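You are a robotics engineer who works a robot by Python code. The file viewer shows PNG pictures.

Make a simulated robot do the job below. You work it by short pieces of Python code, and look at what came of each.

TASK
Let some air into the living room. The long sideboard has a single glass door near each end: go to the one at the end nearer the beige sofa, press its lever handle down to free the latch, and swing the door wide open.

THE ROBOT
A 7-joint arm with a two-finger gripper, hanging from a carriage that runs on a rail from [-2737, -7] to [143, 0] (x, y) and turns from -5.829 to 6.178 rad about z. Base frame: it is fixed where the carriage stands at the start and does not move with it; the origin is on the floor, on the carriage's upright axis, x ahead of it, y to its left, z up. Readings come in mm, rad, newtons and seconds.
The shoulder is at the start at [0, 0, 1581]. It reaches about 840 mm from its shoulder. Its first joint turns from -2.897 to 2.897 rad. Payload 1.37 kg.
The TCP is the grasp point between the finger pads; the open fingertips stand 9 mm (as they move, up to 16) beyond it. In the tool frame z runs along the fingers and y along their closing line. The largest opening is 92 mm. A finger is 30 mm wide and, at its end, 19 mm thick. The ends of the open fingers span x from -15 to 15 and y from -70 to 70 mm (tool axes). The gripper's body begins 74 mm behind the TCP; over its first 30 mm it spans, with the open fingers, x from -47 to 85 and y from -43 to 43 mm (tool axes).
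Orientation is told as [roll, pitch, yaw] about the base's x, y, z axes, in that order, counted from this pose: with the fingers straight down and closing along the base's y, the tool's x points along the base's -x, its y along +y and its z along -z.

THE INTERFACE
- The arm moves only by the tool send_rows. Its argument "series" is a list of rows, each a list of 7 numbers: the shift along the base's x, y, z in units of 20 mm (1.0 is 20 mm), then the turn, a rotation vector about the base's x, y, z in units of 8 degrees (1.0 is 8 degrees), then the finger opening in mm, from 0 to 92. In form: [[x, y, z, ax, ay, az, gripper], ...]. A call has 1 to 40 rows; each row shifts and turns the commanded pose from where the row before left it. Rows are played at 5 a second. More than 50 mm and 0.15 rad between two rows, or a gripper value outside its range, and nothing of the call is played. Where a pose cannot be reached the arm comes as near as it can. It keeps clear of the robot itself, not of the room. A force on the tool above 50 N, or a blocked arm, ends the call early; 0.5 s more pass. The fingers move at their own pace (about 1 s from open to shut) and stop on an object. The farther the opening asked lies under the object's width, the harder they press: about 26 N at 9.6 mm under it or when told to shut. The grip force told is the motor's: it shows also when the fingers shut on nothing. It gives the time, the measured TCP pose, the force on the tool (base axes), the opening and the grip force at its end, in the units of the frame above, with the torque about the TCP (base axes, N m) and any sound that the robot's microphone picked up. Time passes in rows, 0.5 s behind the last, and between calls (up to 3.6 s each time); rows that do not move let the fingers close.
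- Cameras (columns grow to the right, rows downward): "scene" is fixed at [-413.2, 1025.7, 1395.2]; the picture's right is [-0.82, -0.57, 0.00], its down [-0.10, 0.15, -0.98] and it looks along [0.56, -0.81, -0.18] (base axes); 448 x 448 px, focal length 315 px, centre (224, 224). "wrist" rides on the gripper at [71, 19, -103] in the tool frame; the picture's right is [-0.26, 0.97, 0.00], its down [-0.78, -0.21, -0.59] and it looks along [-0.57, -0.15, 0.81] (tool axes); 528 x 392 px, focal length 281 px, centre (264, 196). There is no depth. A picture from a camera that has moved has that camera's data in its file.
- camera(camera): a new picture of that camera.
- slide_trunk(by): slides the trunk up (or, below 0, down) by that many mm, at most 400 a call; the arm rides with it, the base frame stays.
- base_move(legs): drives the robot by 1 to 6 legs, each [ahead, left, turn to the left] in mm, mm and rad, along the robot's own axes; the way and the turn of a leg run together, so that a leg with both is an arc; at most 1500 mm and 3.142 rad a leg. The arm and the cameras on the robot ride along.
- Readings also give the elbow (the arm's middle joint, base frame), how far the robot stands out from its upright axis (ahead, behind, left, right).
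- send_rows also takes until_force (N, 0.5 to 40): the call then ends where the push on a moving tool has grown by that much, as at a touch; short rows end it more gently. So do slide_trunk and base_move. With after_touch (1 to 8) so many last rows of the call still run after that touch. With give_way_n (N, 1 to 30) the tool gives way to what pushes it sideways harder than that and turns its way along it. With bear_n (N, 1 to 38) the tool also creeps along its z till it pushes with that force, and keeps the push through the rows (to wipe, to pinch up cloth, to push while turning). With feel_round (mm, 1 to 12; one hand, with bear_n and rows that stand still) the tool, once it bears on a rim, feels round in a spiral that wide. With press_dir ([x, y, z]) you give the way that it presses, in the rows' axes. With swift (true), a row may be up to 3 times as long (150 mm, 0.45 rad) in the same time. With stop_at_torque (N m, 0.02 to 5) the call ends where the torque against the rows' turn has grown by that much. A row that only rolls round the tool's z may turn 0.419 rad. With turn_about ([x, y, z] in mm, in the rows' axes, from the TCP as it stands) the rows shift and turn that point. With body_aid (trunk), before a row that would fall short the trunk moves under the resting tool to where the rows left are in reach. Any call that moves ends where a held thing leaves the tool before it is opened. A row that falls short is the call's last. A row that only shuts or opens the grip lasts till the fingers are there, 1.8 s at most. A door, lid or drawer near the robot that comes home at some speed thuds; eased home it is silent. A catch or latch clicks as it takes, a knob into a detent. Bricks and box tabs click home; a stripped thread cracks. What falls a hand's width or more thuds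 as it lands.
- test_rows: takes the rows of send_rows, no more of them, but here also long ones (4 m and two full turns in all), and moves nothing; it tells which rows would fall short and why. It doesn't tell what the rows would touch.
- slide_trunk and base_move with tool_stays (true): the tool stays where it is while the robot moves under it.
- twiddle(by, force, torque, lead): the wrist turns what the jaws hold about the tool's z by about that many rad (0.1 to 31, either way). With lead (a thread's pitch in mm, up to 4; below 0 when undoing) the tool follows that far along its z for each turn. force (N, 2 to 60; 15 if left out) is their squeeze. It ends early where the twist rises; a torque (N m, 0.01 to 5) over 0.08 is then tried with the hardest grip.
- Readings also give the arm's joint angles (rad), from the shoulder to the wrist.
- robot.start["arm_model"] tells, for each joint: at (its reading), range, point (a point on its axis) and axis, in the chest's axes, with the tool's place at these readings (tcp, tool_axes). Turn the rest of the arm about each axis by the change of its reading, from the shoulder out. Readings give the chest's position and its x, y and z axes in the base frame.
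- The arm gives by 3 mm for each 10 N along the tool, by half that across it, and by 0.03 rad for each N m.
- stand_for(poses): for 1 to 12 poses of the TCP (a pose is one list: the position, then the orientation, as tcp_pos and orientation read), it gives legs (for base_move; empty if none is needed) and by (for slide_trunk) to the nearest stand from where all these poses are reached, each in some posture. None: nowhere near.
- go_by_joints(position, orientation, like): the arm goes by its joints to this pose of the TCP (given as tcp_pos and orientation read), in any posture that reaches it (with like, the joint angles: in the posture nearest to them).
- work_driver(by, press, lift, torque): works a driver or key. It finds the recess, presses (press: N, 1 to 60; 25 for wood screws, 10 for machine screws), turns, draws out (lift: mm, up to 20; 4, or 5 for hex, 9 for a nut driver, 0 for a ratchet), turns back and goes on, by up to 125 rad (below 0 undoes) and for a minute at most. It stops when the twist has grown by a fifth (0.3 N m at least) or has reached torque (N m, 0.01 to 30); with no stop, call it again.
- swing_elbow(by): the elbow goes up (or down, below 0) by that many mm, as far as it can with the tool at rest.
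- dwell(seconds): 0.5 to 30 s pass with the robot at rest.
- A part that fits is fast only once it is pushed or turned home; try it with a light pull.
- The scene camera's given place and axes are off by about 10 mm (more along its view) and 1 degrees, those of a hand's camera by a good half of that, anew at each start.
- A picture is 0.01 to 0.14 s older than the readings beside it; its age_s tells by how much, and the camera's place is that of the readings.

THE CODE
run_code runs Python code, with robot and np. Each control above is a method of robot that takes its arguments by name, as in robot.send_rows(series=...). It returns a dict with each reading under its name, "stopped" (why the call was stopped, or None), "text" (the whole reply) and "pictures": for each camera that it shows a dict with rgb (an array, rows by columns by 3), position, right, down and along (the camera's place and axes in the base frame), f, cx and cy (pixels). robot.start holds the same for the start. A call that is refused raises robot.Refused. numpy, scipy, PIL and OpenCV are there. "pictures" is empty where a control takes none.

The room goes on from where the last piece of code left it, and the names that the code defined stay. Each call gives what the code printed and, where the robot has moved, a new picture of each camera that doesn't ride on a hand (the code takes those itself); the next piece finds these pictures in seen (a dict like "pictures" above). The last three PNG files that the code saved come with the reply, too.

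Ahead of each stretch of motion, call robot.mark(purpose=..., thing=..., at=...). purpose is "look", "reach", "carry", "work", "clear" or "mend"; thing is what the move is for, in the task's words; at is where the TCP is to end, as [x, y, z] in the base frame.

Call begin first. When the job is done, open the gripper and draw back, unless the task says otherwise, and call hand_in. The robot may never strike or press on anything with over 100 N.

Request:
begin()

```text
The code runs in /workdir/runs/start0.
t: 0.0
tcp_pos: [112.1, 346.8, 999.7]
orientation: [0.0, 0.001, 0.0]
force: [0.0, 0.3, 0.1]
moment: [0.04, 0.0, -0.04]
width: 91.6
gripper_force: 0.0
joint angles: [-1.426, -0.01, 0.279, 1.215, 0.0, -1.482, 1.426]
elbow: [12.2, 68.7, 1285.7]
trunk travel left (down, up): [-620.0, 40.0]
robot x, y, heading: [-2.3, 1.2, -0.003]
stands out: [297.0, 94.0, 419.0, 125.0]
chest position: [0.0, 0.3, 1581.6]
chest axes: [[1.0, 0.0, 0.0], [0.0, 1.0, 0.0], [0.0, 0.0, 1.0]]
at 0 s; pictures: scene
```

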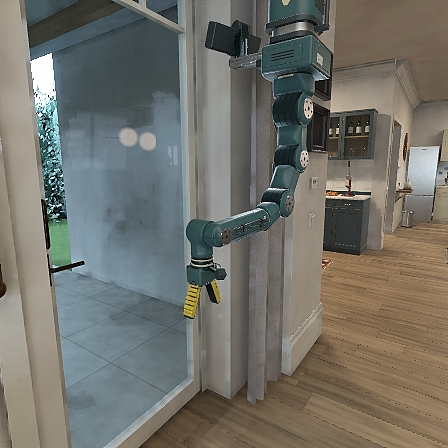

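```python
from PIL import Image
import json
s=robot.start
for k,v in s.items():
    if k!='pictures': print(k, v)
def save(p,name,scale=2):
    im=Image.fromarray(p['rgb']); im=im.resize((im.width*scale,im.height*scale),Image.LANCZOS); im.save(name)
r=robot.camera(camera='wrist'); pw=r['pictures']['wrist']; save(pw,'w0.png')
print({k:v for k,v in pw.items() if k!='rgb'})
r=robot.camera(camera='scene'); ps=r['pictures']['scene']; save(ps,'s0.png',3)
print({k:v for k,v in ps.items() if k!='rgb'})
```

```text
stopped None
text t: 0.0
tcp_pos: [112.1, 346.8, 999.7]
orientation: [0.0, 0.001, 0.0]
force: [0.0, 0.3, 0.1]
moment: [0.04, 0.0, -0.04]
width: 91.6
gripper_force: 0.0
joint angles: [-1.426, -0.01, 0.279, 1.215, 0.0, -1.482, 1.426]
elbow: [12.2, 68.7, 1285.7]
trunk travel left (down, up): [-620.0, 40.0]
robot x, y, heading: [-2.3, 1.2, -0.003]
stands out: [297.0, 94.0, 419.0, 125.0]
chest position: [0.0, 0.3, 1581.6]
chest axes: [[1.0, 0.0, 0.0], [0.0, 1.0, 0.0], [0.0, 0.0, 1.0]]
t 0.0
tcp_pos [112.1, 346.8, 999.7]
orientation [0.0, 0.001, 0.0]
force [0.0, 0.3, 0.1]
moment [0.04, 0.0, -0.04]
width 91.6
gripper_force 0.0
joint angles [-1.426, -0.01, 0.279, 1.215, 0.0, -1.482, 1.426]
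elbow [12.2, 68.7, 1285.7]
trunk travel left (down, up) [-620.0, 40.0]
robot x, y, heading [-2.3, 1.2, -0.003]
stands out [297.0, 94.0, 419.0, 125.0]
chest position [0.0, 0.3, 1581.6]
chest axes [[1.0, 0.0, 0.0], [0.0, 1.0, 0.0], [0.0, 0.0, 1.0]]
arm_model {'at': [-1.42663, -0.01117, 0.27873, 1.21423, 0.0, -1.48178, 1.42663], 'range': [[-2.86234, 2.86234], [-1.15192, 2.16421], [-0.45379, 1.65806], [0.03491, 2.56563], [-2.86234, 2.86234], [-2.00713, 2.00713], [-3.00197, 3.00197]], 'point': [[0.0, 0.0, 98.3], [0.0, 0.0, 0.0], [-0.3, -1.7, -155.9], [10.5, 72.5, -296.9], [23.4, 161.3, -340.1], [111.5, 347.8, -357.7], [111.5, 347.8, -427.7]], 'axis': [[0.0, 0.0, -1.0], [0.9896, -0.1437, 0.0], [0.9896, -0.1437, 0.0], [0.9896, -0.1437, 0.0], [0.1431, 0.9857, -0.0889], [0.9896, -0.1437, 0.0001], [0.0001, 0.0, -1.0]], 'slides': [False, False, False, False, False, False, False], 'tcp': [111.5, 347.8, -580.7], 'tool_axes': [[-1.0, 0.0, -0.0001], [0.0, 1.0, 0.0], [0.0001, 0.0, -1.0]]}
{'position': array([  39.1,  367. , 1103.5]), 'right': array([ 2.609e-01,  9.654e-01, -4.000e-04]), 'down': array([ 0.779 , -0.2104,  0.5907]), 'along': array([ 0.5702, -0.1544, -0.8069]), 'f': 280.9, 'cx': 264.0, 'cy': 196.0, 'age_s': 0.093}
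{'position': array([-413.2, 1025.7, 1395.2]), 'right': array([-0.8242, -0.5663,  0.    ]), 'down': array([-0.1018,  0.1483, -0.9837]), 'along': array([ 0.557 , -0.8108, -0.1799]), 'f': 314.8, 'cx': 224.0, 'cy': 224.0, 'age_s': 0.074}
at 0 s; pictures: w0.png, s0.png
```

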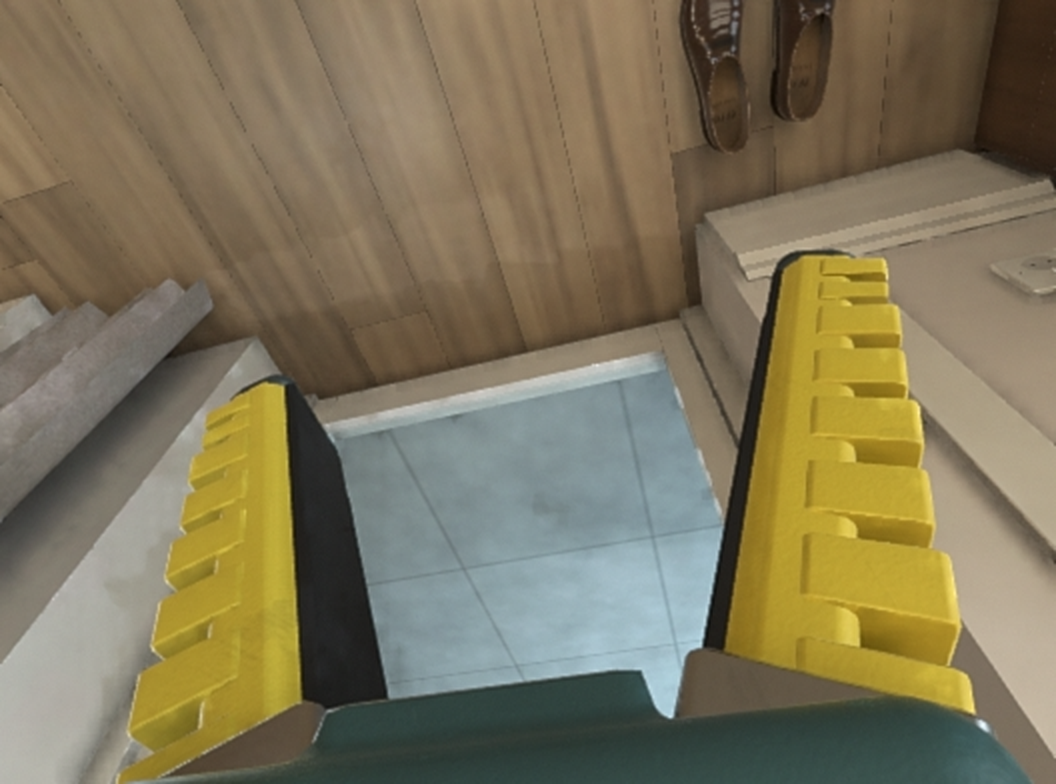

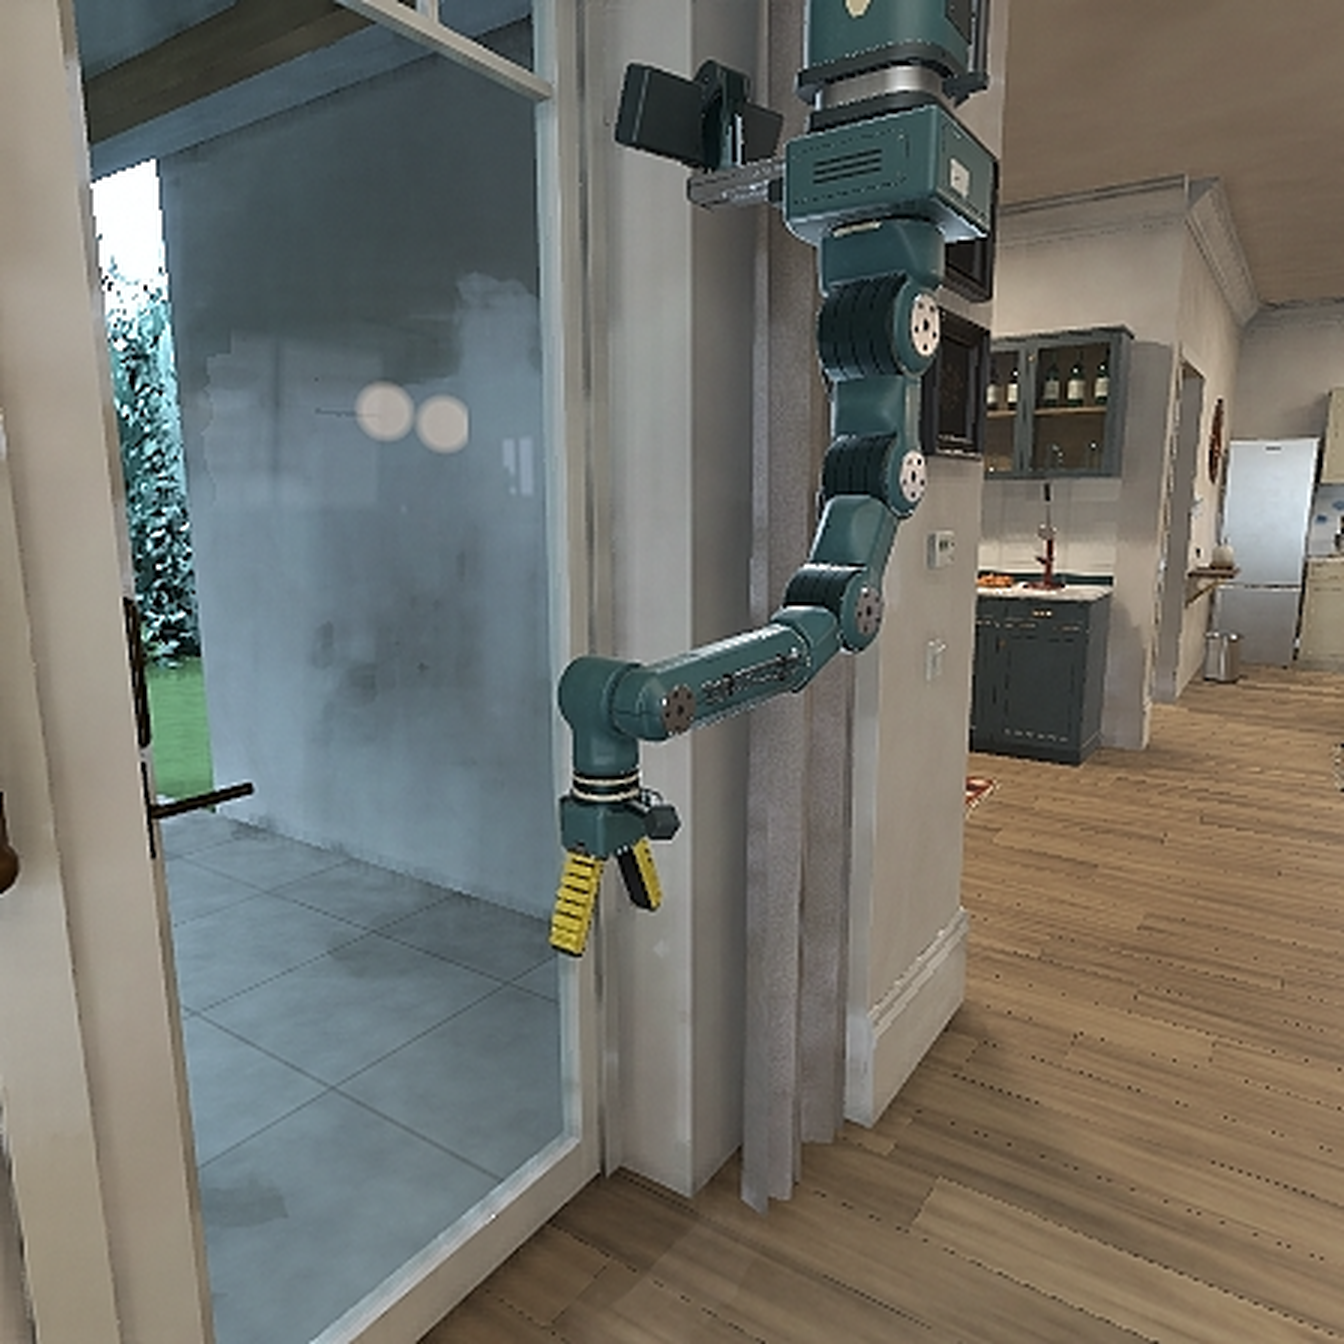

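```python
def ray(p,u,v):
    d=np.array(p['along'])+np.array(p['right'])*(u-p['cx'])/p['f']+np.array(p['down'])*(v-p['cy'])/p['f']
    return np.array(p['position'],float),d/np.linalg.norm(d)
def hit(p,u,v,ax=2,val=0):
    o,d=ray(p,u,v); t=(val-o[ax])/d[ax]; return o+t*d
def proj(p,P):
    q=np.array(P,float)-p['position']; z=q@p['along']
    return p['cx']+p['f']*(q@p['right'])/z, p['cy']+p['f']*(q@p['down'])/z
np.set_printoptions(precision=1,suppress=True)
for n,(u,v) in dict(hingebot=(603,1177),doorbot=(430,1335),jamb=(620,1168),reveal=(692,1197),reveal2=(742,1150),curt=(760,1213),curt2=(835,1140),base=(870,1128),base2=(965,1000)).items():
    print(n,hit(ps,u/3,v/3))
for n,(u,v) in dict(doorL=(315,398),doorR=(682,316),jambR=(700,305),baseR=(697,222),baseR2=(708,212),baseR3=(960,150),side=(975,148),side2=(1000,0),revL=(255,338),curt=(205,285),shoe=(730,150)).items():
    print('w',n,hit(pw,u/2,v/2))
def crop(p,box,name,scale=6):
    im=Image.fromarray(p['rgb']).crop(box); im=im.resize((im.width*scale,im.height*scale),Image.BICUBIC); im.save(name)
crop(ps,(0,170,130,320),'c0.png',8)
crop(ps,(150,0,320,150),'c1.png',6)
```

```text
hingebot [ 699.1 -338.3    0. ]
doorbot [703.5 125.6   0. ]
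jamb [ 686.3 -379.9    0. ]
reveal [ 514.  -395.6    0. ]
reveal2 [ 501.5 -575.2    0. ]
curt [ 378.6 -435.6    0. ]
curt2 [ 348.4 -720.     0. ]
base [ 300.6 -802.1    0. ]
base2 [  298.2 -1475.5     0. ]
w doorL [ 700.3 -353.6    0. ]
w doorR [706.4 539.6   0. ]
w jambR [689.3 580.4   0. ]
w baseR [501.4 590.5   0. ]
w baseR2 [486.8 613.2   0. ]
w baseR3 [ 491.5 1072.3    0. ]
w side [ 495.  1098.4    0. ]
w side2 [ 261.6 1094.1    0. ]
w revL [ 510.1 -404.     0. ]
w curt [ 365.4 -436.6    0. ]
w shoe [380.5 661.6   0. ]
at 0 s; pictures: c0.png, c1.png
```

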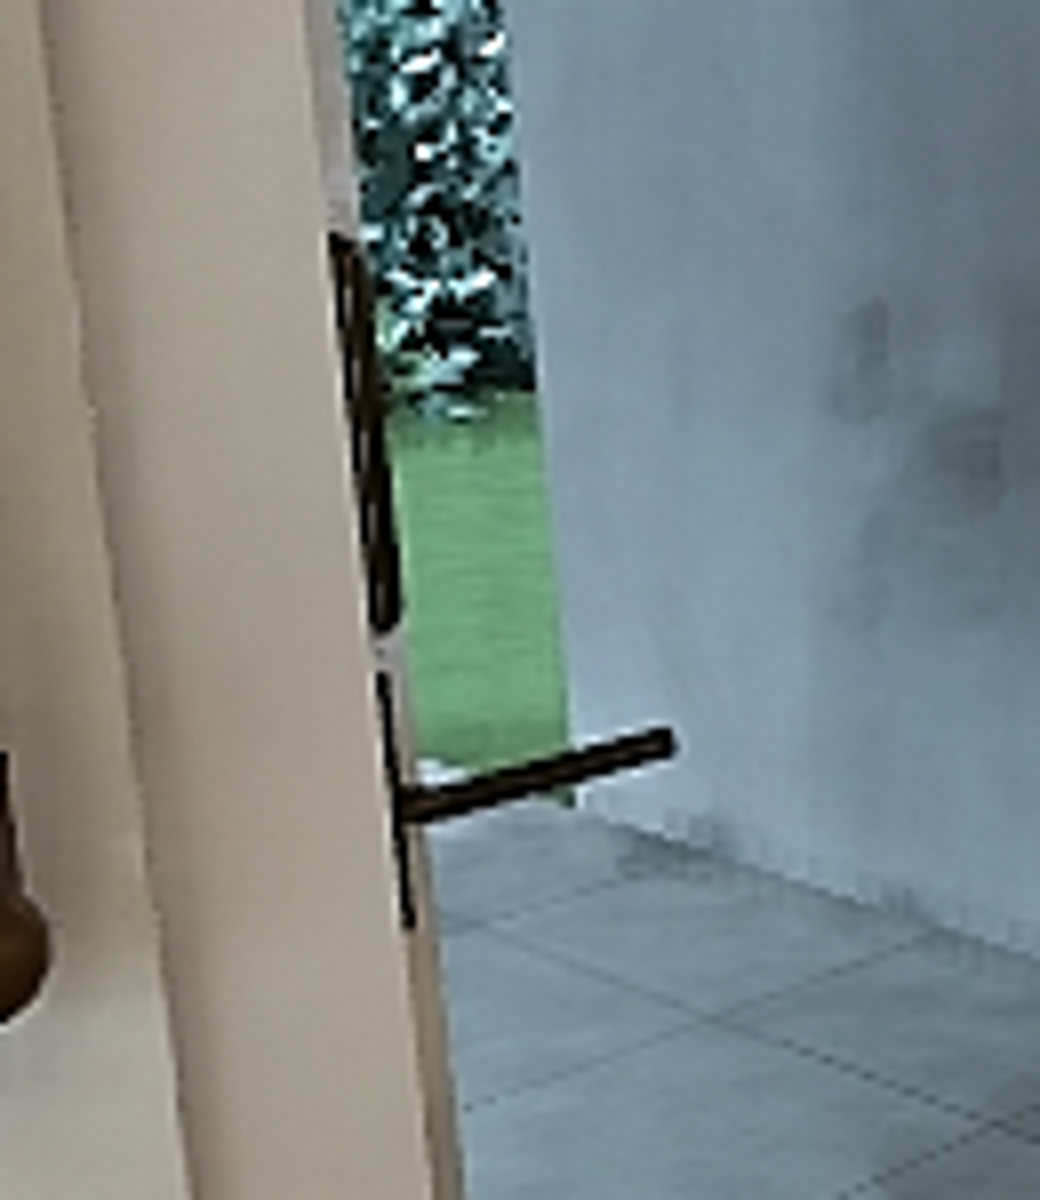

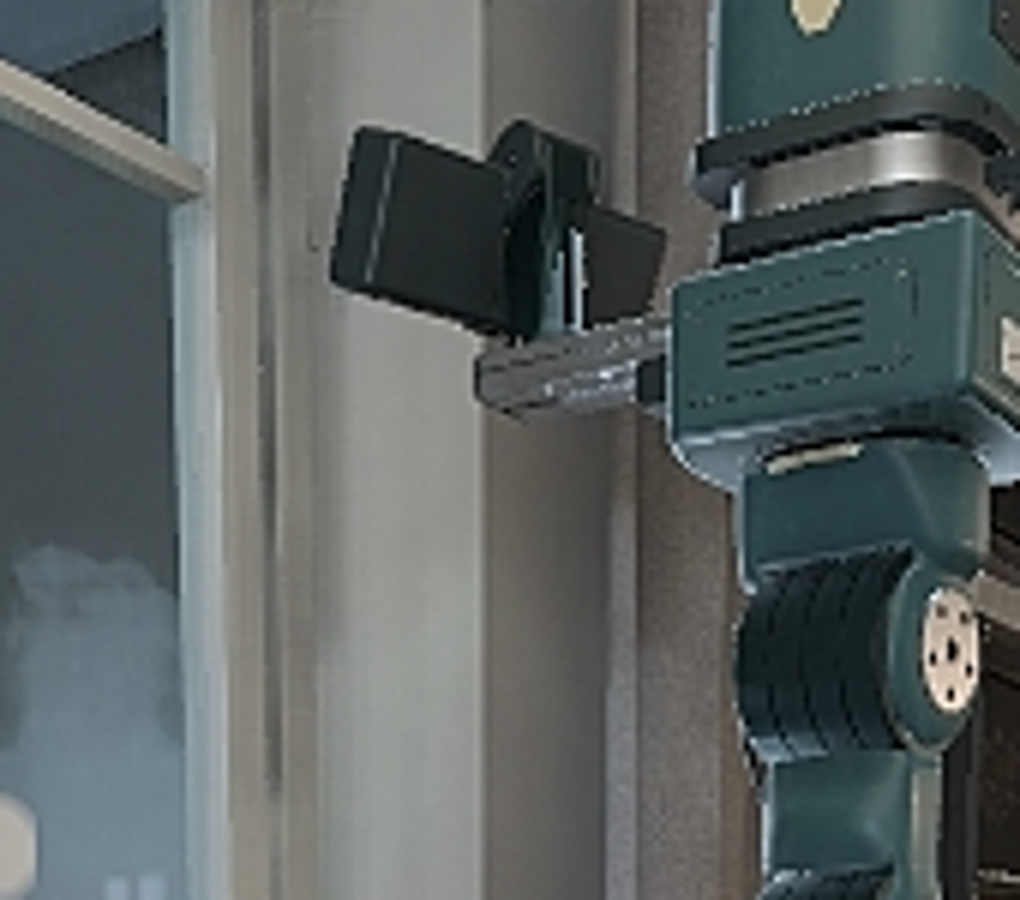

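```python
for x in (640,655,703):
    print(x,'tip',hit(ps,675/8,170+742/8,0,x),'root',hit(ps,400/8,170+808/8,0,x),'plate',hit(ps,382/8,170+672/8,0,x),hit(ps,410/8,170+925/8,0,x),'bar',hit(ps,345/8,170+235/8,0,x),hit(ps,385/8,170+630/8,0,x))
print('muntin',hit(ps,548/3,95/3,0,703))
for (u,v) in [(618,140),(630,65),(690,185),(720,60),(790,150)]:
    print('head',hit(ps,u/3,v/3,1,0),hit(ps,u/3,v/3,1,100))
from scipy.spatial.transform import Rotation as Rot
am=s['arm_model']
def fk(q):
    R=np.eye(3);t=np.zeros(3);pts=[]
    for i in range(7):
        p=np.array(am['point'][i]);a=np.array(am['axis'][i]);a=a/np.linalg.norm(a)
        pts.append(R@p+t)
        Ri=Rot.from_rotvec(a*(q[i]-am['at'][i])).as_matrix()
        t=R@(p-Ri@p)+t; R=R@Ri
    return R@np.array(am['tcp'])+t, R@np.array(am['tool_axes']).T, np.array(pts)
print(fk(s['joint angles']))
print(fk([0,0,0,0,0,0,0]))
```

```text
640 tip [ 640.   399.2 1046.9] root [ 640.   523.4 1050.1] plate [ 640.   525.  1109.5] [640.  524.3 998.7] bar [ 640.   521.7 1290.8] [ 640.   522.  1126.8]
655 tip [ 655.   390.2 1041.9] root [ 655.   516.3 1045.2] plate [ 655.   517.8 1105.4] [655.  517.2 993.1] bar [ 655.   514.5 1289.3] [ 655.   514.9 1123. ]
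703 tip [ 703.   361.7 1026. ] root [ 703.   493.4 1029.5] plate [ 703.   495.  1092.4] [703.  494.3 975. ] bar [ 703.   491.5 1284.5] [ 703.   491.9 1110.8]
muntin [ 703.  -243.4 2041.4]
head [ 373.9    0.  1840.5] [ 297.2  100.  1797.1]
head [ 354.2    0.  1921.9] [ 279.4  100.  1870.5]
head [ 265.     0.  1769.1] [ 198.9  100.  1732.6]
head [ 223.8    0.  1896.8] [ 161.7  100.  1847.9]
head [ 130.     0.  1782.5] [  77.1  100.  1744.7]
(array([ 111.9,  348.7, -580. ]), array([[-1., -0.,  0.],
       [ 0.,  1.,  0.],
       [-0.,  0., -1.]]), array([[   0. ,    0. ,   98.3],
       [   0. ,    0. ,    0. ],
       [  -0.3,   -1.5, -155.9],
       [  10.6,   72.9, -296.8],
       [  23.6,  161.8, -339.8],
       [ 111.8,  348.2, -357. ],
       [ 111.8,  348.4, -427. ]]))
(array([  -0. ,  -60.4, -825.9]), array([[-1., -0.,  0.],
       [-0.,  1., -0.],
       [-0., -0., -1.]]), array([[   0. ,    0. ,   98.3],
       [   0. ,    0. ,    0. ],
       [   0. ,    0.1, -155.9],
       [  35.1,    0. , -311.7],
       [  -0. ,    0. , -404.9],
       [  -0. ,  -60.4, -602.9],
       [  -0. ,  -60.4, -672.9]]))
at 0 s; pictures: none, as the robot has not moved
```

```python
from scipy.optimize import least_squares
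rng_=np.array(am['range'])
H=np.array([703,-350,0.])
def Rz(a): return Rot.from_rotvec([0,0,a]).as_matrix()
def Rx(a): return Rot.from_rotvec([a,0,0]).as_matrix()
def Ry(a): return Rot.from_rotvec([0,a,0]).as_matrix()
R0=np.diag([-1.,1,-1])
def ori(R): return Rot.from_matrix(R@R0.T).as_euler('xyz')
def Rof(o): return Rot.from_euler('xyz',o).as_matrix()@R0
def Rgrip(p,a,side):
    # side=-1: camera at hinge side
    Rb=np.array([[0,0,1],[side,0,0],[0,side,0]],float)
    return Ry(p)@Rz(a)@Rb
AP=np.array(am['point']);AA=np.array(am['axis']);AA/=np.linalg.norm(AA,axis=1)[:,None];AT=np.array(am['at'])
KK=[np.array([[0,-a[2],a[1]],[a[2],0,-a[0]],[-a[1],a[0],0]]) for a in AA]
TT=np.array(am['tcp']);TA=np.array(am['tool_axes']).T
def fk(q):
    R=np.eye(3);t=np.zeros(3);pts=[]
    for i in range(7):
        p=AP[i];pts.append(R@p+t);d=q[i]-AT[i]
        Ri=np.eye(3)+np.sin(d)*KK[i]+(1-np.cos(d))*KK[i]@KK[i]
        t=R@(p-Ri@p)+t; R=R@Ri
    return R@TT+t,R@TA,np.array(pts)
def ik(P,R,ch,q0,hd=0,m=0.05):
    Pc=Rz(-hd)@(P-ch);Rc=Rz(-hd)@R
    def f(q):
        p,r,_=fk(q)
        return np.r_[p-Pc,200*Rot.from_matrix(r@Rc.T).as_rotvec(),0.3*(q-q0)]
    q0=np.clip(q0,rng_[:,0]+m+1e-3,rng_[:,1]-m-1e-3)
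    r=least_squares(f,q0,bounds=(rng_[:,0]+m,rng_[:,1]-m),max_nfev=40)
    return r.x,np.linalg.norm(r.fun[:6])
def doorpose(th,G,Rg): return H+Rz(th)@(G-H),Rz(th)@Rg
def doordist(P,th):
    l=Rz(-th)@(P-H); dx=max(0,-l[0],l[0]-45); dy=max(0,-l[1],l[1]-892); return np.hypot(dx,dy)
def armclear(q,ch,th,hd=0):
    _,_,pts=fk(q); pts=pts@Rz(hd).T+ch
    return min(doordist(pts[i]+(pts[i+1]-pts[i])*t,th) for i in range(1,6) for t in np.linspace(0,1,6))
G=np.array([655,430,1040.])
import time;t0=time.time()
for p in (0,30,50):
  for a in (0,-20):
    Rg=Rgrip(np.radians(p),np.radians(a),-1)
    for th in (70,75,80,85):
        P,R=doorpose(np.radians(th),G,Rg); ok=[]
        for bx in (-300,-400,-500):
            for bz in (1200,1300,1400,1500):
                ch=np.array([bx,0,bz])
                W=P-223*R[:,2]
                if np.linalg.norm(W-ch)>615: continue
                for q0 in ([0.8,0.6,0.3,0.5,1.2,-1.6,0],[0.8,0.6,0.3,0.5,-1.2,-1.6,0],[0.8,0.6,0.3,0.5,1.5,1.6,0],[0.8,0.6,0.3,0.5,-1.5,1.6,0]):
                    q,e=ik(P,R,ch,np.array(q0))
                    if e<2:
                        c=armclear(q,ch,np.radians(th))
                        if c>70: ok.append((bx,bz,int(c),np.round(q,1)[4:].tolist()))
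        print(p,a,th,len(ok),ok[:4])
    print(time.time()-t0)
```

```text
0 0 70 4 [(-500, 1200, 200, [-1.5, 1.9, 0.1]), (-500, 1200, 201, [-1.5, 1.9, 0.1]), (-500, 1300, 200, [-1.7, 2.0, -0.2]), (-500, 1300, 200, [-1.7, 2.0, -0.3])]
0 0 75 0 []
0 0 80 0 []
0 0 85 0 []
1.88873291015625
0 -20 70 20 [(-300, 1500, 134, [1.3, -2.0, 2.5]), (-300, 1500, 147, [-2.0, 2.0, -0.9]), (-300, 1500, 147, [-2.0, 2.0, -0.9]), (-400, 1200, 191, [1.8, -1.8, -2.4])]
0 -20 75 10 [(-300, 1500, 117, [-2.3, 2.0, -1.1]), (-300, 1500, 117, [-2.3, 2.0, -1.1]), (-500, 1200, 187, [-1.5, 1.8, 0.1]), (-500, 1200, 187, [-1.5, 1.8, 0.1])]
0 -20 80 0 []
0 -20 85 0 []
4.789098262786865
30 0 70 14 [(-300, 1500, 103, [0.9, -1.9, 2.6]), (-300, 1500, 103, [0.9, -1.9, 2.6]), (-300, 1500, 132, [-2.4, 2.0, -0.8]), (-400, 1400, 146, [1.0, -1.9, 2.9])]
30 0 75 5 [(-400, 1500, 100, [0.9, -1.8, 2.5]), (-400, 1500, 143, [-2.4, 1.9, -0.8]), (-500, 1400, 131, [0.9, -1.7, 2.6]), (-500, 1400, 131, [0.9, -1.7, 2.6])]
30 0 80 0 []
30 0 85 0 []
8.349131107330322
30 -20 70 20 [(-300, 1400, 125, [1.1, -1.9, 3.0]), (-300, 1400, 124, [1.1, -1.9, 2.9]), (-300, 1400, 143, [-2.2, 2.0, -0.6]), (-300, 1500, 120, [1.0, -1.7, 2.6])]
30 -20 75 16 [(-300, 1500, 80, [0.9, -1.8, 2.4]), (-300, 1500, 113, [-2.3, 2.0, -0.9]), (-400, 1300, 157, [-2.1, 2.0, -0.4]), (-400, 1400, 127, [1.0, -1.8, 2.7])]
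30 -20 80 10 [(-300, 1500, 90, [-2.4, 2.0, -1.1]), (-400, 1400, 91, [1.0, -1.9, 2.6]), (-400, 1400, 91, [1.0, -1.9, 2.6]), (-400, 1400, 131, [-2.2, 2.0, -0.7])]
30 -20 85 4 [(-400, 1400, 108, [-2.4, 1.9, -1.0]), (-500, 1200, 92, [1.0, -2.0, 2.7]), (-500, 1200, 92, [1.0, -2.0, 2.7]), (-500, 1200, 137, [-2.2, 1.9, -0.7])]
13.520048379898071
50 0 70 12 [(-300, 1500, 83, [0.6, -1.8, 2.8]), (-300, 1500, 83, [0.6, -1.8, 2.8]), (-300, 1500, 122, [-2.6, 2.0, -0.6]), (-400, 1400, 146, [-2.5, 2.0, -0.3])]
50 0 75 14 [(-300, 1500, 83, [-2.7, 2.0, -0.9]), (-400, 1400, 73, [0.7, -2.0, 2.8]), (-400, 1400, 73, [0.6, -1.9, 2.8]), (-400, 1400, 126, [-2.6, 2.0, -0.6])]
50 0 80 2 [(-400, 1500, 93, [-2.7, 1.9, -0.8]), (-500, 1400, 124, [-2.6, 1.9, -0.7])]
50 0 85 0 []
17.950579404830933
50 -20 70 17 [(-300, 1400, 113, [0.8, -1.8, 3.0]), (-300, 1400, 113, [0.8, -1.8, 3.0]), (-300, 1400, 129, [-2.4, 2.0, -0.5]), (-300, 1500, 112, [0.8, -1.6, 2.8])]
50 -20 75 21 [(-300, 1400, 71, [0.8, -2.0, 2.8]), (-300, 1400, 71, [0.8, -2.0, 2.8]), (-300, 1400, 98, [-2.4, 2.0, -0.8]), (-300, 1500, 70, [0.7, -1.7, 2.5])]
50 -20 80 19 [(-300, 1400, 76, [-2.5, 2.0, -1.0]), (-300, 1500, 76, [-2.5, 2.0, -1.0]), (-400, 1300, 112, [-2.4, 2.0, -0.6]), (-400, 1400, 73, [0.8, -1.8, 2.7])]
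50 -20 85 7 [(-400, 1400, 90, [-2.5, 2.0, -0.8]), (-400, 1500, 91, [-2.5, 1.7, -1.0]), (-500, 1200, 116, [-2.4, 2.0, -0.6]), (-500, 1300, 71, [0.8, -1.9, 2.7])]
23.52066421508789
at 0 s; pictures: none, as the robot has not moved
```

```python
np.set_printoptions(precision=2,suppress=True)
def rows_from(poses,P0,Rs,grip):
    rows=[];P=np.array(P0,float);R=Rs
    for i,(p,r) in enumerate(poses):
        g=grip[i] if hasattr(grip,'__len__') else grip
        rv=Rot.from_matrix(r@R.T).as_rotvec()
        rows.append([*((p-P)/20),*(np.degrees(rv)/8),float(g)]);P=p;R=r
    return [[float(x) for x in r] for r in rows]
def ease(n,k=3):
    v=np.array([min(1,(i+1)/(k+1),(n-i)/(k+1)) for i in range(n)]);return np.cumsum(v)/v.sum()
def line(P0,Ra,P1,Rb,n,k=3):
    rv=Rot.from_matrix(Rb@Ra.T).as_rotvec()
    return [(P0+(P1-P0)*t,Rot.from_rotvec(rv*t).as_matrix()@Ra) for t in ease(n,k)]
def cur(r): return np.array(r['tcp_pos'],float),Rof(r['orientation'])
last=s
P0,Ra=cur(last)
P1=np.array([345,385,1170.]);R1=Rgrip(0,np.radians(0),-1)
poses=line(P0,Ra,P1,R1,19)
q=np.array(s['joint angles'])
for p,r in poses:
    q,e=ik(p,r,np.array(s['chest position']),q);print(q,round(e,1))
rows=rows_from(poses,P0,Ra,np.linspace(90,60,19))
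print(robot.test_rows(series=rows)['text'])
print(robot.stand_for(poses=[[655,430,1040,*ori(R1)],[655,448,995,*ori(Rx(0.7)@R1)]])['text'])
```

```text
[-1.43  0.    0.28  1.2  -0.02 -1.5   1.41] 0.0
[-1.43  0.03  0.27  1.17 -0.06 -1.53  1.38] 0.0
[-1.44  0.07  0.27  1.13 -0.13 -1.56  1.34] 0.0
[-1.46  0.13  0.26  1.07 -0.22 -1.6   1.28] 0.0
[-1.47  0.19  0.24  1.   -0.32 -1.63  1.21] 0.0
[-1.48  0.24  0.22  0.94 -0.41 -1.64  1.15] 0.0
[-1.49  0.29  0.2   0.87 -0.51 -1.65  1.09] 0.0
[-1.49  0.33  0.17  0.81 -0.61 -1.64  1.04] 0.0
[-1.49  0.37  0.15  0.75 -0.71 -1.63  0.98] 0.0
[-1.49  0.4   0.13  0.7  -0.82 -1.61  0.93] 0.0
[-1.48  0.42  0.1   0.65 -0.93 -1.59  0.88] 0.0
[-1.46  0.43  0.09  0.62 -1.04 -1.56  0.83] 0.0
[-1.44  0.43  0.07  0.59 -1.16 -1.53  0.78] 0.0
[-1.41  0.42  0.06  0.58 -1.28 -1.49  0.74] 0.0
[-1.37  0.41  0.06  0.58 -1.41 -1.45  0.69] 0.0
[-1.33  0.38  0.05  0.59 -1.54 -1.39  0.64] 0.0
[-1.28  0.36  0.06  0.6  -1.64 -1.34  0.61] 0.0
[-1.25  0.34  0.06  0.61 -1.72 -1.31  0.59] 0.0
[-1.24  0.34  0.06  0.62 -1.75 -1.29  0.59] 0.0
every row is in reach
legs: [[139.8, 0.4, 0.0]]
by: -500.0
at 0 s; pictures: scene
```

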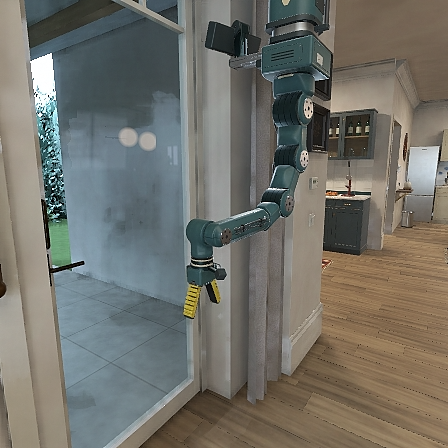

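```python
robot.mark(purpose='reach',thing='lever handle of the glass door',at=[345,385,1170])
rows=rows_from(poses,P0,Ra,np.linspace(91,70,19))
last=robot.send_rows(series=rows);print(last['text'])
w1=robot.camera(camera='wrist')['pictures']['wrist'];save(w1,'w1.png')
```

```text
t: 4.5
tcp_pos: [346.1, 387.1, 1169.4]
orientation: [-1.576, 0.0, 1.568]
force: [0.2, -0.1, -0.1]
moment: [0.01, 0.01, 0.02]
width: 69.9
gripper_force: 1.5
joint angles: [-1.237, 0.344, 0.063, 0.6, -1.756, -1.293, 0.592]
elbow: [48.4, 137.6, 1305.1]
joints allow a turn about the tool's z of: [2.443, -3.665]
trunk travel left (down, up): [-620.0, 40.0]
robot x, y, heading: [-2.3, 1.2, -0.003]
stands out: [361.0, 94.0, 434.0, 125.0]
chest position: [0.0, 0.3, 1581.6]
chest axes: [[1.0, 0.0, 0.0], [0.0, 1.0, 0.0], [0.0, 0.0, 1.0]]
at 4 s; pictures: scene, w1.png
```

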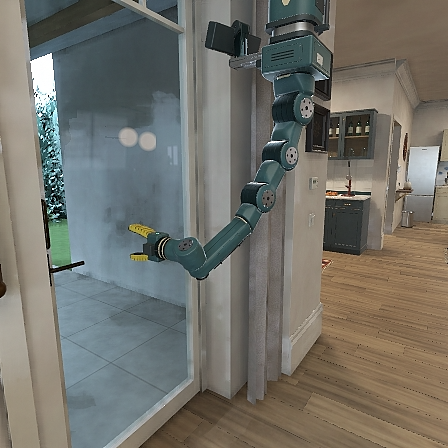

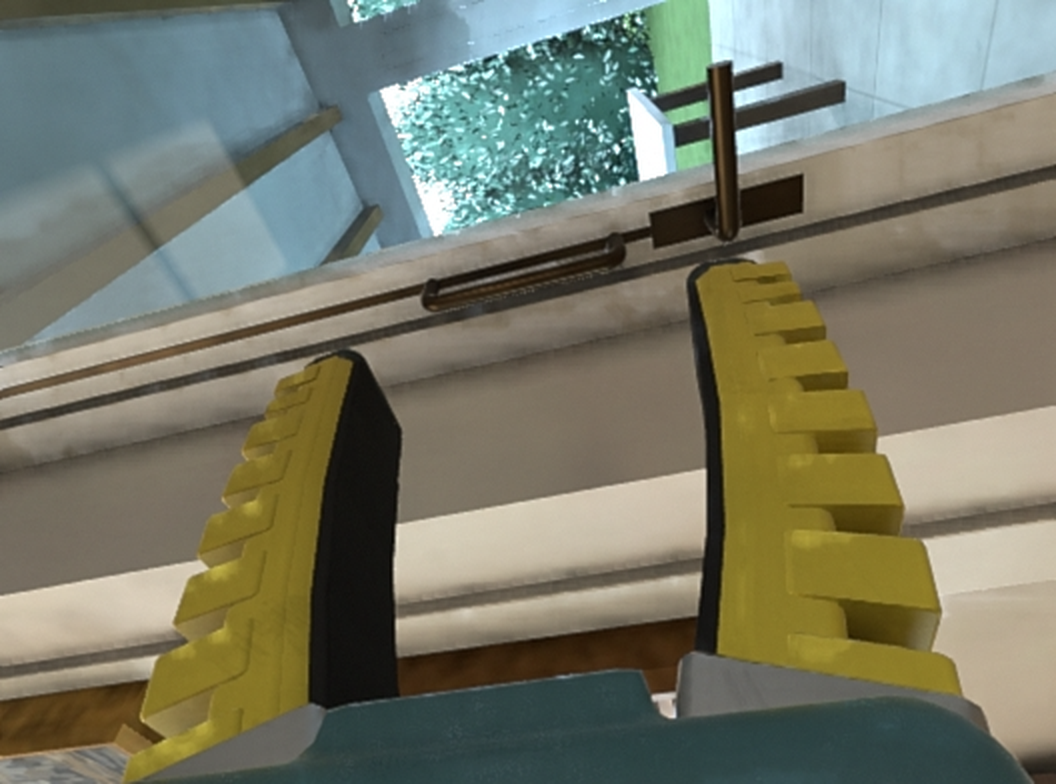

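```python
def tri(*obs):
    A=np.zeros((3,3));b=np.zeros(3);rs=[]
    for p,u,v in obs:
        o,d=ray(p,u,v);M=np.eye(3)-np.outer(d,d);A+=M;b+=M@o;rs.append((o,M))
    X=np.linalg.solve(A,b);return X,[round(float(np.linalg.norm(M@(X-o))),1) for o,M in rs]
print('tip',tri((ps,675/8,170+742/8),(w1,720/2,64/2)))
print('plate top',tri((ps,385/8,170+672/8),(w1,650/2,211/2)))
print('plate bot',tri((ps,413/8,170+925/8),(w1,803/2,174/2)))
crop(w1,(300,15,420,135),'c0.png',8)
```

```text
tip (array([ 657.43,  388.85, 1041.99]), [0.9, 0.9])
plate top (array([ 708.67,  490.94, 1091.84]), [1.2, 1.2])
plate bot (array([705.55, 491.66, 972.76]), [0.8, 0.8])
at 4 s; pictures: c0.png
```

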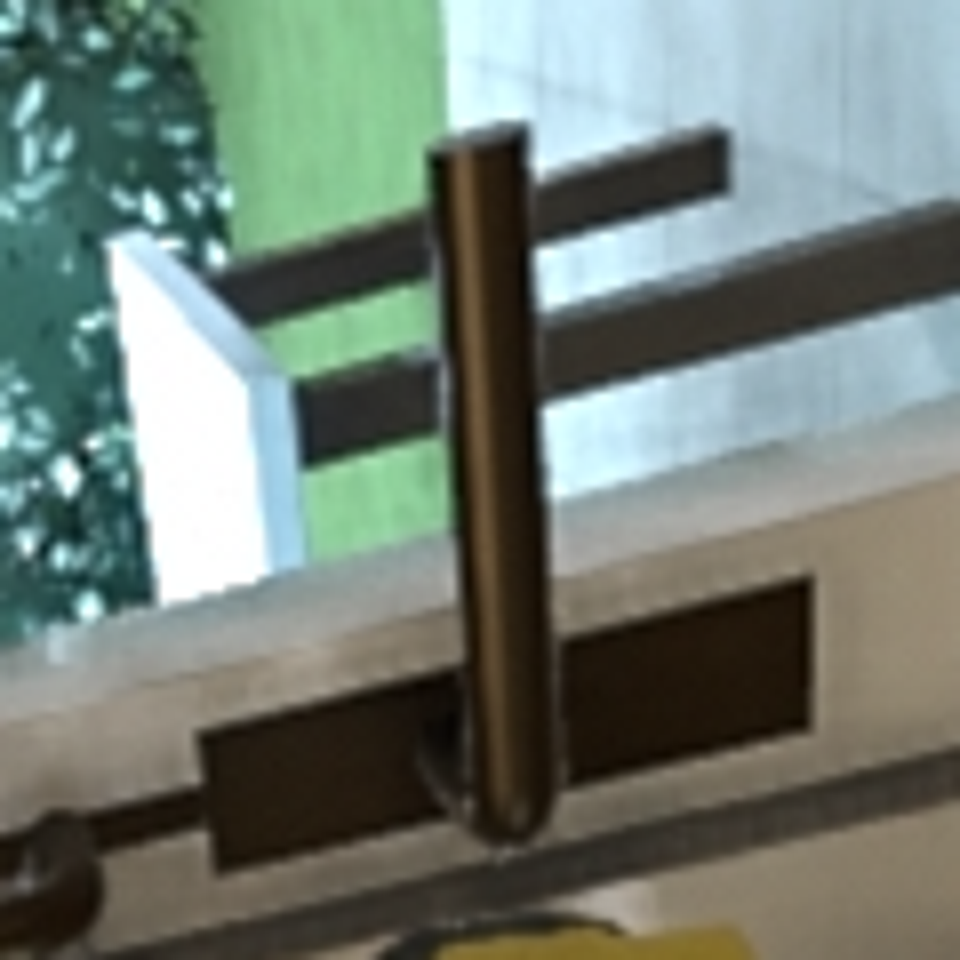

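```python
c=lambda u,v:(300+u/8,15+v/8)
print('tip',hit(w1,*c(478,138),0,657),'corner',hit(w1,*c(510,805),0,657),'edges',hit(w1,*c(445,400),0,657),hit(w1,*c(540,380),0,657))
for uv in [(197,733),(217,875),(813,573),(810,728),(492,745),(600,568),(600,530),(700,805),(700,848)]:
    print(uv,hit(w1,*c(*uv),0,705))
print('reveal corner',tri((ps,150/3,830/3),(w1,550/2,497/2)), hit(w1,275,248.5,0,505), hit(w1,275,176,0,690))
print('pull bar',hit(w1,612/2,255/2,0,675),hit(w1,435/2,302/2,0,675))
```

```text
tip [ 657.    388.85 1043.31] corner [ 657.    501.89 1044.92] edges [ 657.    426.87 1051.38] [ 657.    427.9  1035.59]
(197, 733) [ 705.    490.97 1094.37]
(217, 875) [ 705.    522.71 1094.48]
(813, 573) [705.   491.01 971.96]
(810, 728) [705.   522.97 972.04]
(492, 745) [ 705.    509.44 1035.63]
(600, 568) [ 705.    478.99 1012.7 ]
(600, 530) [ 705.    471.62 1012.43]
(700, 805) [705.   533.87 994.15]
(700, 848) [705.   543.57 994.26]
reveal corner (array([ 473.68,  587.52, 1147.91]), [61.0, 61.0]) [ 505.    589.02 1209.21] [ 690.    591.63 1204.25]
pull bar [ 675.    505.67 1131.8 ] [ 675.    507.94 1285.3 ]
at 4 s; pictures: none, as the robot has not moved
```

```python
PIV=np.array([661,505,1042.]);G=np.array([661,425,1042.]);H=np.array([705,-355,0.])
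def gpose(th,phi,a,depth=6,p=0):
    Rg=Rx(phi)@Rgrip(p,a,-1); g=PIV+Rx(phi)@(G-PIV)+depth*Rg[:,2]
    return doorpose(th,g,Rg)
def bodyclear(ch,hd,th):
    pts=[(297,80),(297,-80),(130,100),(130,-125),(-94,100),(-94,-125),(297,0),(200,80),(200,-80)]
    return min(doordist(ch+Rz(hd)@np.array([x,y,0]),th) for x,y in pts)
rad=np.radians
def sim(bz,stops,afun,a0,thend,verbose=False,hds=None):
    q=np.array(last['joint angles']);P,R=cur(last);log=[]
    hds=hds or [0]*(len(stops)+1)
    def step(P,R,ch,hd,th,tag):
        nonlocal q
        qn,e=ik(P,R,ch,q,hd,m=0.02);dq=np.abs(qn-q).max();q=qn
        log.append((tag,round(np.degrees(th)),round(ch[0]),round(e,1),round(dq,2),int(armclear(q,ch,th,hd)),int(bodyclear(ch,hd,th)),int(np.linalg.norm(P-223*R[:,2]-ch)),q.copy()))
    for z in np.linspace(1581,bz,10): step(P,R,np.array([0,0,z]),0,0,'trunk')
    ch=np.array([140.,0,bz]);hd=hds[0];P=P+[140,0,0];q[0]+=hd
    for p,r in line(P,R,*gpose(0,0,rad(a0)),8): step(p,r,ch,hd,0,'reach')
    for f in np.linspace(0,0.75,5): step(*gpose(0,f,rad(a0)),ch,hd,0,'press')
    th=0;st=list(stops);k=0
    while th<thend:
        th+=2;phi=np.interp(th,[4,10],[0.75,0])
        pr=gpose(rad(th),phi,rad(afun(th)));step(*pr,ch,hd,rad(th),'pull')
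        if st and th>=st[0][0]:
            k+=1
            for x,h in zip(np.linspace(ch[0],st[0][1],14),np.linspace(hd,hds[k],14)):
                ch=np.array([x,0,bz]);hd=h;step(*pr,ch,hd,rad(th),'base')
            st.pop(0)
    if verbose:
        for l in log[::2]+[log[-1]]: print(l)
    bad=[l[:4] for l in log if l[3]>2]
    print(bz,stops,'bad',bad[:2],len(bad),'dq',max(l[4] for l in log),'arm',min(l[5] for l in log),'body',min(l[6] for l in log),'reach',max(l[7] for l in log),log[-1][-1])
af=lambda th:np.interp(th,[0,50,86],[-5,-5,-42])
for bz in (1120,1180,1240):
    sim(bz,[(20,-250),(48,-520)],af,-5,86)
    sim(bz,[(26,-420)],lambda th:np.interp(th,[0,10,26,50,86],[-5,-5,-15,-15,-42]),-5,86,hds=[0,1.2])
sim(1180,[(20,-250),(48,-520)],af,-5,86,True)
```

```text
1120 [(20, -250), (48, -520)] bad [] 0 dq 0.35 arm 146 body 74 reach 579 [ 1.06  0.8   0.42  0.83  1.69 -1.8  -2.65]
1120 [(26, -420)] bad [] 0 dq 0.86 arm 122 body 50 reach 607 [ 2.43  0.45  0.96  0.64  1.78 -1.95 -2.62]
1180 [(20, -250), (48, -520)] bad [] 0 dq 0.35 arm 145 body 74 reach 589 [ 1.05  0.78  0.38  0.74  1.65 -1.81 -2.8 ]
1180 [(26, -420)] bad [('base', 26, -420, np.float64(8.8)), ('pull', 28, -420, np.float64(10.5))] 31 dq 0.78 arm 0 body 50 reach 617 [ 1.87  1.16 -0.43  0.05 -2.84 -1.99  2.75]
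1240 [(20, -250), (48, -520)] bad [] 0 dq 0.64 arm 144 body 74 reach 606 [ 1.05  0.85  0.21  0.67  1.61 -1.81 -2.98]
1240 [(26, -420)] bad [('base', 26, -420, np.float64(23.0)), ('pull', 30, -420, np.float64(19.3))] 30 dq 0.48 arm 0 body 50 reach 634 [ 1.83  1.05 -0.43  0.05 -2.84 -1.99  2.6 ]
('trunk', 0, 0, np.float64(0.0), np.float64(0.02), 511, 408, 579, array([-1.24,  0.36,  0.05,  0.58, -1.76, -1.3 ,  0.6 ]))
('trunk', 0, 0, np.float64(0.0), np.float64(0.17), 511, 408, 519, array([-1.25,  0.14,  0.27,  0.93, -1.65, -1.26,  0.24]))
('trunk', 0, 0, np.float64(0.0), np.float64(0.14), 511, 408, 469, array([-1.26,  0.07,  0.44,  1.12, -1.56, -1.27, -0.05]))
('trunk', 0, 0, np.float64(0.0), np.float64(0.13), 511, 408, 432, array([-1.28,  0.09,  0.57,  1.22, -1.49, -1.29, -0.32]))
('trunk', 0, 0, np.float64(0.0), np.float64(0.12), 511, 408, 410, array([-1.28,  0.18,  0.7 ,  1.24, -1.43, -1.33, -0.55]))
('reach', 0, 140, np.float64(0.0), np.float64(0.02), 362, 268, 412, array([-1.27,  0.26,  0.73,  1.2 , -1.4 , -1.33, -0.64]))
('reach', 0, 140, np.float64(0.0), np.float64(0.07), 317, 268, 444, array([-1.18,  0.32,  0.65,  1.1 , -1.4 , -1.25, -0.52]))
('reach', 0, 140, np.float64(0.0), np.float64(0.12), 244, 268, 504, array([-1.06,  0.48,  0.48,  0.87, -1.45, -1.13, -0.29]))
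('reach', 0, 140, np.float64(0.0), np.float64(0.08), 199, 268, 547, array([-0.99,  0.65,  0.33,  0.68, -1.52, -1.07, -0.1 ]))
('press', 0, 140, np.float64(0.0), np.float64(0.0), 190, 268, 555, array([-0.97,  0.69,  0.29,  0.63, -1.54, -1.06, -0.05]))
('press', 0, 140, np.float64(0.0), np.float64(0.22), 190, 268, 565, array([-0.98,  0.73,  0.2 ,  0.62, -1.54, -1.06,  0.38]))
('press', 0, 140, np.float64(0.0), np.float64(0.24), 190, 268, 580, array([-0.99,  0.83,  0.09,  0.54, -1.57, -1.05,  0.84]))
('pull', 4, 140, np.float64(0.0), np.float64(0.13), 190, 237, 536, array([-1.07,  0.55,  0.24,  0.84, -1.48, -1.07,  0.66]))
('pull', 8, 140, np.float64(0.0), np.float64(0.33), 190, 204, 472, array([-1.14,  0.27,  0.44,  1.1 , -1.42, -1.1 , -0.03]))
('pull', 12, 140, np.float64(0.0), np.float64(0.09), 190, 171, 422, array([-1.23,  0.08,  0.56,  1.27, -1.4 , -1.13, -0.38]))
('pull', 16, 140, np.float64(0.0), np.float64(0.08), 190, 137, 380, array([-1.33, -0.09,  0.61,  1.44, -1.39, -1.17, -0.43]))
('pull', 20, 140, np.float64(0.0), np.float64(0.08), 190, 103, 339, array([-1.45, -0.24,  0.64,  1.6 , -1.4 , -1.22, -0.46]))
('base', 20, 110, np.float64(0.0), np.float64(0.09), 190, 131, 345, array([-1.36, -0.22,  0.64,  1.58, -1.36, -1.15, -0.47]))
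('base', 20, 50, np.float64(0.0), np.float64(0.08), 190, 187, 363, array([-1.2 , -0.15,  0.63,  1.51, -1.28, -1.  , -0.5 ]))
('base', 20, -10, np.float64(0.0), np.float64(0.07), 190, 244, 389, array([-1.06, -0.06,  0.61,  1.41, -1.21, -0.87, -0.53]))
('base', 20, -70, np.float64(0.0), np.float64(0.07), 190, 300, 423, array([-0.93,  0.07,  0.58,  1.28, -1.16, -0.75, -0.54]))
('base', 20, -130, np.float64(0.0), np.float64(0.08), 190, 356, 462, array([-0.83,  0.23,  0.51,  1.12, -1.14, -0.63, -0.52]))
('base', 20, -190, np.float64(0.0), np.float64(0.11), 190, 413, 505, array([-0.73,  0.44,  0.4 ,  0.94, -1.18, -0.51, -0.44]))
('base', 20, -250, np.float64(0.0), np.float64(0.15), 190, 469, 551, array([-0.64,  0.71,  0.2 ,  0.75, -1.36, -0.38, -0.23]))
('pull', 24, -250, np.float64(0.0), np.float64(0.18), 190, 424, 495, array([-0.67,  0.34,  0.55,  0.91, -1.  , -0.4 , -0.61]))
('pull', 28, -250, np.float64(0.0), np.float64(0.16), 190, 376, 440, array([-0.68,  0.02,  0.81,  1.07, -0.74, -0.43, -0.87]))
('pull', 32, -250, np.float64(0.0), np.float64(0.15), 190, 327, 387, array([-0.68, -0.28,  1.  ,  1.24, -0.51, -0.44, -1.1 ]))
('pull', 36, -250, np.float64(0.0), np.float64(0.14), 190, 276, 337, array([-0.66, -0.55,  1.12,  1.45, -0.26, -0.46, -1.33]))
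('pull', 40, -250, np.float64(0.0), np.float64(0.16), 190, 224, 292, array([-0.59, -0.79,  1.15,  1.7 ,  0.04, -0.49, -1.61]))
('pull', 44, -250, np.float64(0.0), np.float64(0.21), 190, 171, 256, array([-0.44, -0.94,  1.08,  1.99,  0.44, -0.61, -1.94]))
('pull', 48, -250, np.float64(0.0), np.float64(0.22), 190, 117, 232, array([-0.13, -0.98,  0.94,  2.24,  0.88, -0.85, -2.24]))
('base', 48, -271, np.float64(0.0), np.float64(0.08), 190, 130, 249, array([-0.12, -0.9 ,  0.97,  2.15,  0.88, -0.87, -2.23]))
('base', 48, -312, np.float64(0.0), np.float64(0.08), 190, 158, 285, array([-0.1 , -0.74,  0.99,  1.99,  0.88, -0.9 , -2.22]))
('base', 48, -354, np.float64(0.0), np.float64(0.08), 190, 186, 322, array([-0.08, -0.57,  1.  ,  1.83,  0.89, -0.92, -2.22]))
('base', 48, -395, np.float64(0.0), np.float64(0.08), 190, 214, 360, array([-0.07, -0.41,  0.98,  1.68,  0.91, -0.92, -2.24]))
('base', 48, -437, np.float64(0.0), np.float64(0.08), 190, 243, 399, array([-0.06, -0.24,  0.94,  1.52,  0.94, -0.91, -2.27]))
('base', 48, -478, np.float64(0.0), np.float64(0.09), 190, 276, 438, array([-0.05, -0.06,  0.88,  1.37,  0.97, -0.9 , -2.31]))
('base', 48, -520, np.float64(0.0), np.float64(0.09), 190, 310, 477, array([-0.04,  0.12,  0.8 ,  1.21,  1.01, -0.88, -2.37]))
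('pull', 52, -520, np.float64(0.0), np.float64(0.06), 189, 252, 455, array([ 0.08,  0.02,  0.84,  1.33,  1.12, -1.01, -2.4 ]))
('pull', 56, -520, np.float64(0.0), np.float64(0.07), 188, 199, 436, array([ 0.21, -0.07,  0.86,  1.42,  1.2 , -1.12, -2.41]))
('pull', 60, -520, np.float64(0.0), np.float64(0.07), 185, 155, 427, array([ 0.35, -0.1 ,  0.87,  1.46,  1.29, -1.23, -2.43]))
('pull', 64, -520, np.float64(0.0), np.float64(0.07), 182, 131, 428, array([ 0.5 , -0.1 ,  0.87,  1.47,  1.39, -1.34, -2.46]))
('pull', 68, -520, np.float64(0.0), np.float64(0.07), 178, 103, 440, array([ 0.65, -0.05,  0.85,  1.42,  1.48, -1.45, -2.48]))
('pull', 72, -520, np.float64(0.0), np.float64(0.06), 174, 79, 461, array([ 0.77,  0.05,  0.81,  1.34,  1.56, -1.55, -2.52]))
('pull', 76, -520, np.float64(0.0), np.float64(0.07), 169, 74, 490, array([ 0.88,  0.18,  0.75,  1.22,  1.62, -1.64, -2.56]))
('pull', 80, -520, np.float64(0.0), np.float64(0.1), 163, 95, 526, array([ 0.96,  0.37,  0.65,  1.06,  1.65, -1.71, -2.63]))
('pull', 84, -520, np.float64(0.0), np.float64(0.13), 153, 144, 567, array([ 1.03,  0.61,  0.5 ,  0.86,  1.66, -1.78, -2.73]))
('pull', 86, -520, np.float64(0.0), np.float64(0.17), 145, 172, 589, array([ 1.05,  0.78,  0.38,  0.74,  1.65, -1.81, -2.8 ]))
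1180 [(20, -250), (48, -520)] bad [] 0 dq 0.35 arm 145 body 74 reach 589 [ 1.05  0.78  0.38  0.74  1.65 -1.81 -2.8 ]
at 4 s; pictures: none, as the robot has not moved
```

```python
robot.mark(purpose='reach',thing='lever handle of the glass door',at=[486,387,1170])
last=robot.slide_trunk(by=-400,tool_stays=True);print(last['text'])
if not last['stopped']:
    last=robot.base_move(legs=[[140,0,0]]);print(last['text'])
w2=robot.camera(camera='wrist')['pictures']['wrist'];save(w2,'w2.png')
```

```text
t: 12.7
tcp_pos: [344.5, 385.7, 1171.4]
orientation: [-1.572, 0.0, 1.569]
force: [-0.4, -0.3, 0.5]
moment: [0.03, 0.03, 0.0]
width: 69.9
gripper_force: 1.6
joint angles: [-1.278, 0.155, 0.36, 1.328, -1.492, -1.288, -0.281]
elbow: [39.6, 123.7, 1070.4]
out of reach, approached as far as the arm can: row 1
trunk travel left (down, up): [-380.0, 280.0]
robot x, y, heading: [-2.3, 1.2, -0.003]
stands out: [361.0, 94.0, 446.0, 125.0]
chest position: [0.1, 0.3, 1341.4]
chest axes: [[1.0, 0.0, 0.0], [0.0, 1.0, 0.0], [0.0, 0.0, 1.0]]
t: 14.2
tcp_pos: [483.9, 386.8, 1171.1]
orientation: [-1.576, 0.001, 1.57]
force: [0.1, -0.8, -0.5]
moment: [0.02, -0.01, 0.0]
width: 69.9
gripper_force: 1.4
joint angles: [-1.278, 0.155, 0.36, 1.328, -1.492, -1.29, -0.281]
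elbow: [177.5, 125.1, 1066.1]
trunk travel left (down, up): [-380.0, 280.0]
robot x, y, heading: [142.1, -1.1, -0.002]
stands out: [361.0, 94.0, 446.0, 125.0]
chest position: [139.9, -2.0, 1340.0]
chest axes: [[1.0, 0.0017, 0.0001], [-0.0017, 1.0, 0.0], [-0.0001, 0.0, 1.0]]
at 14 s; pictures: scene, w2.png
```

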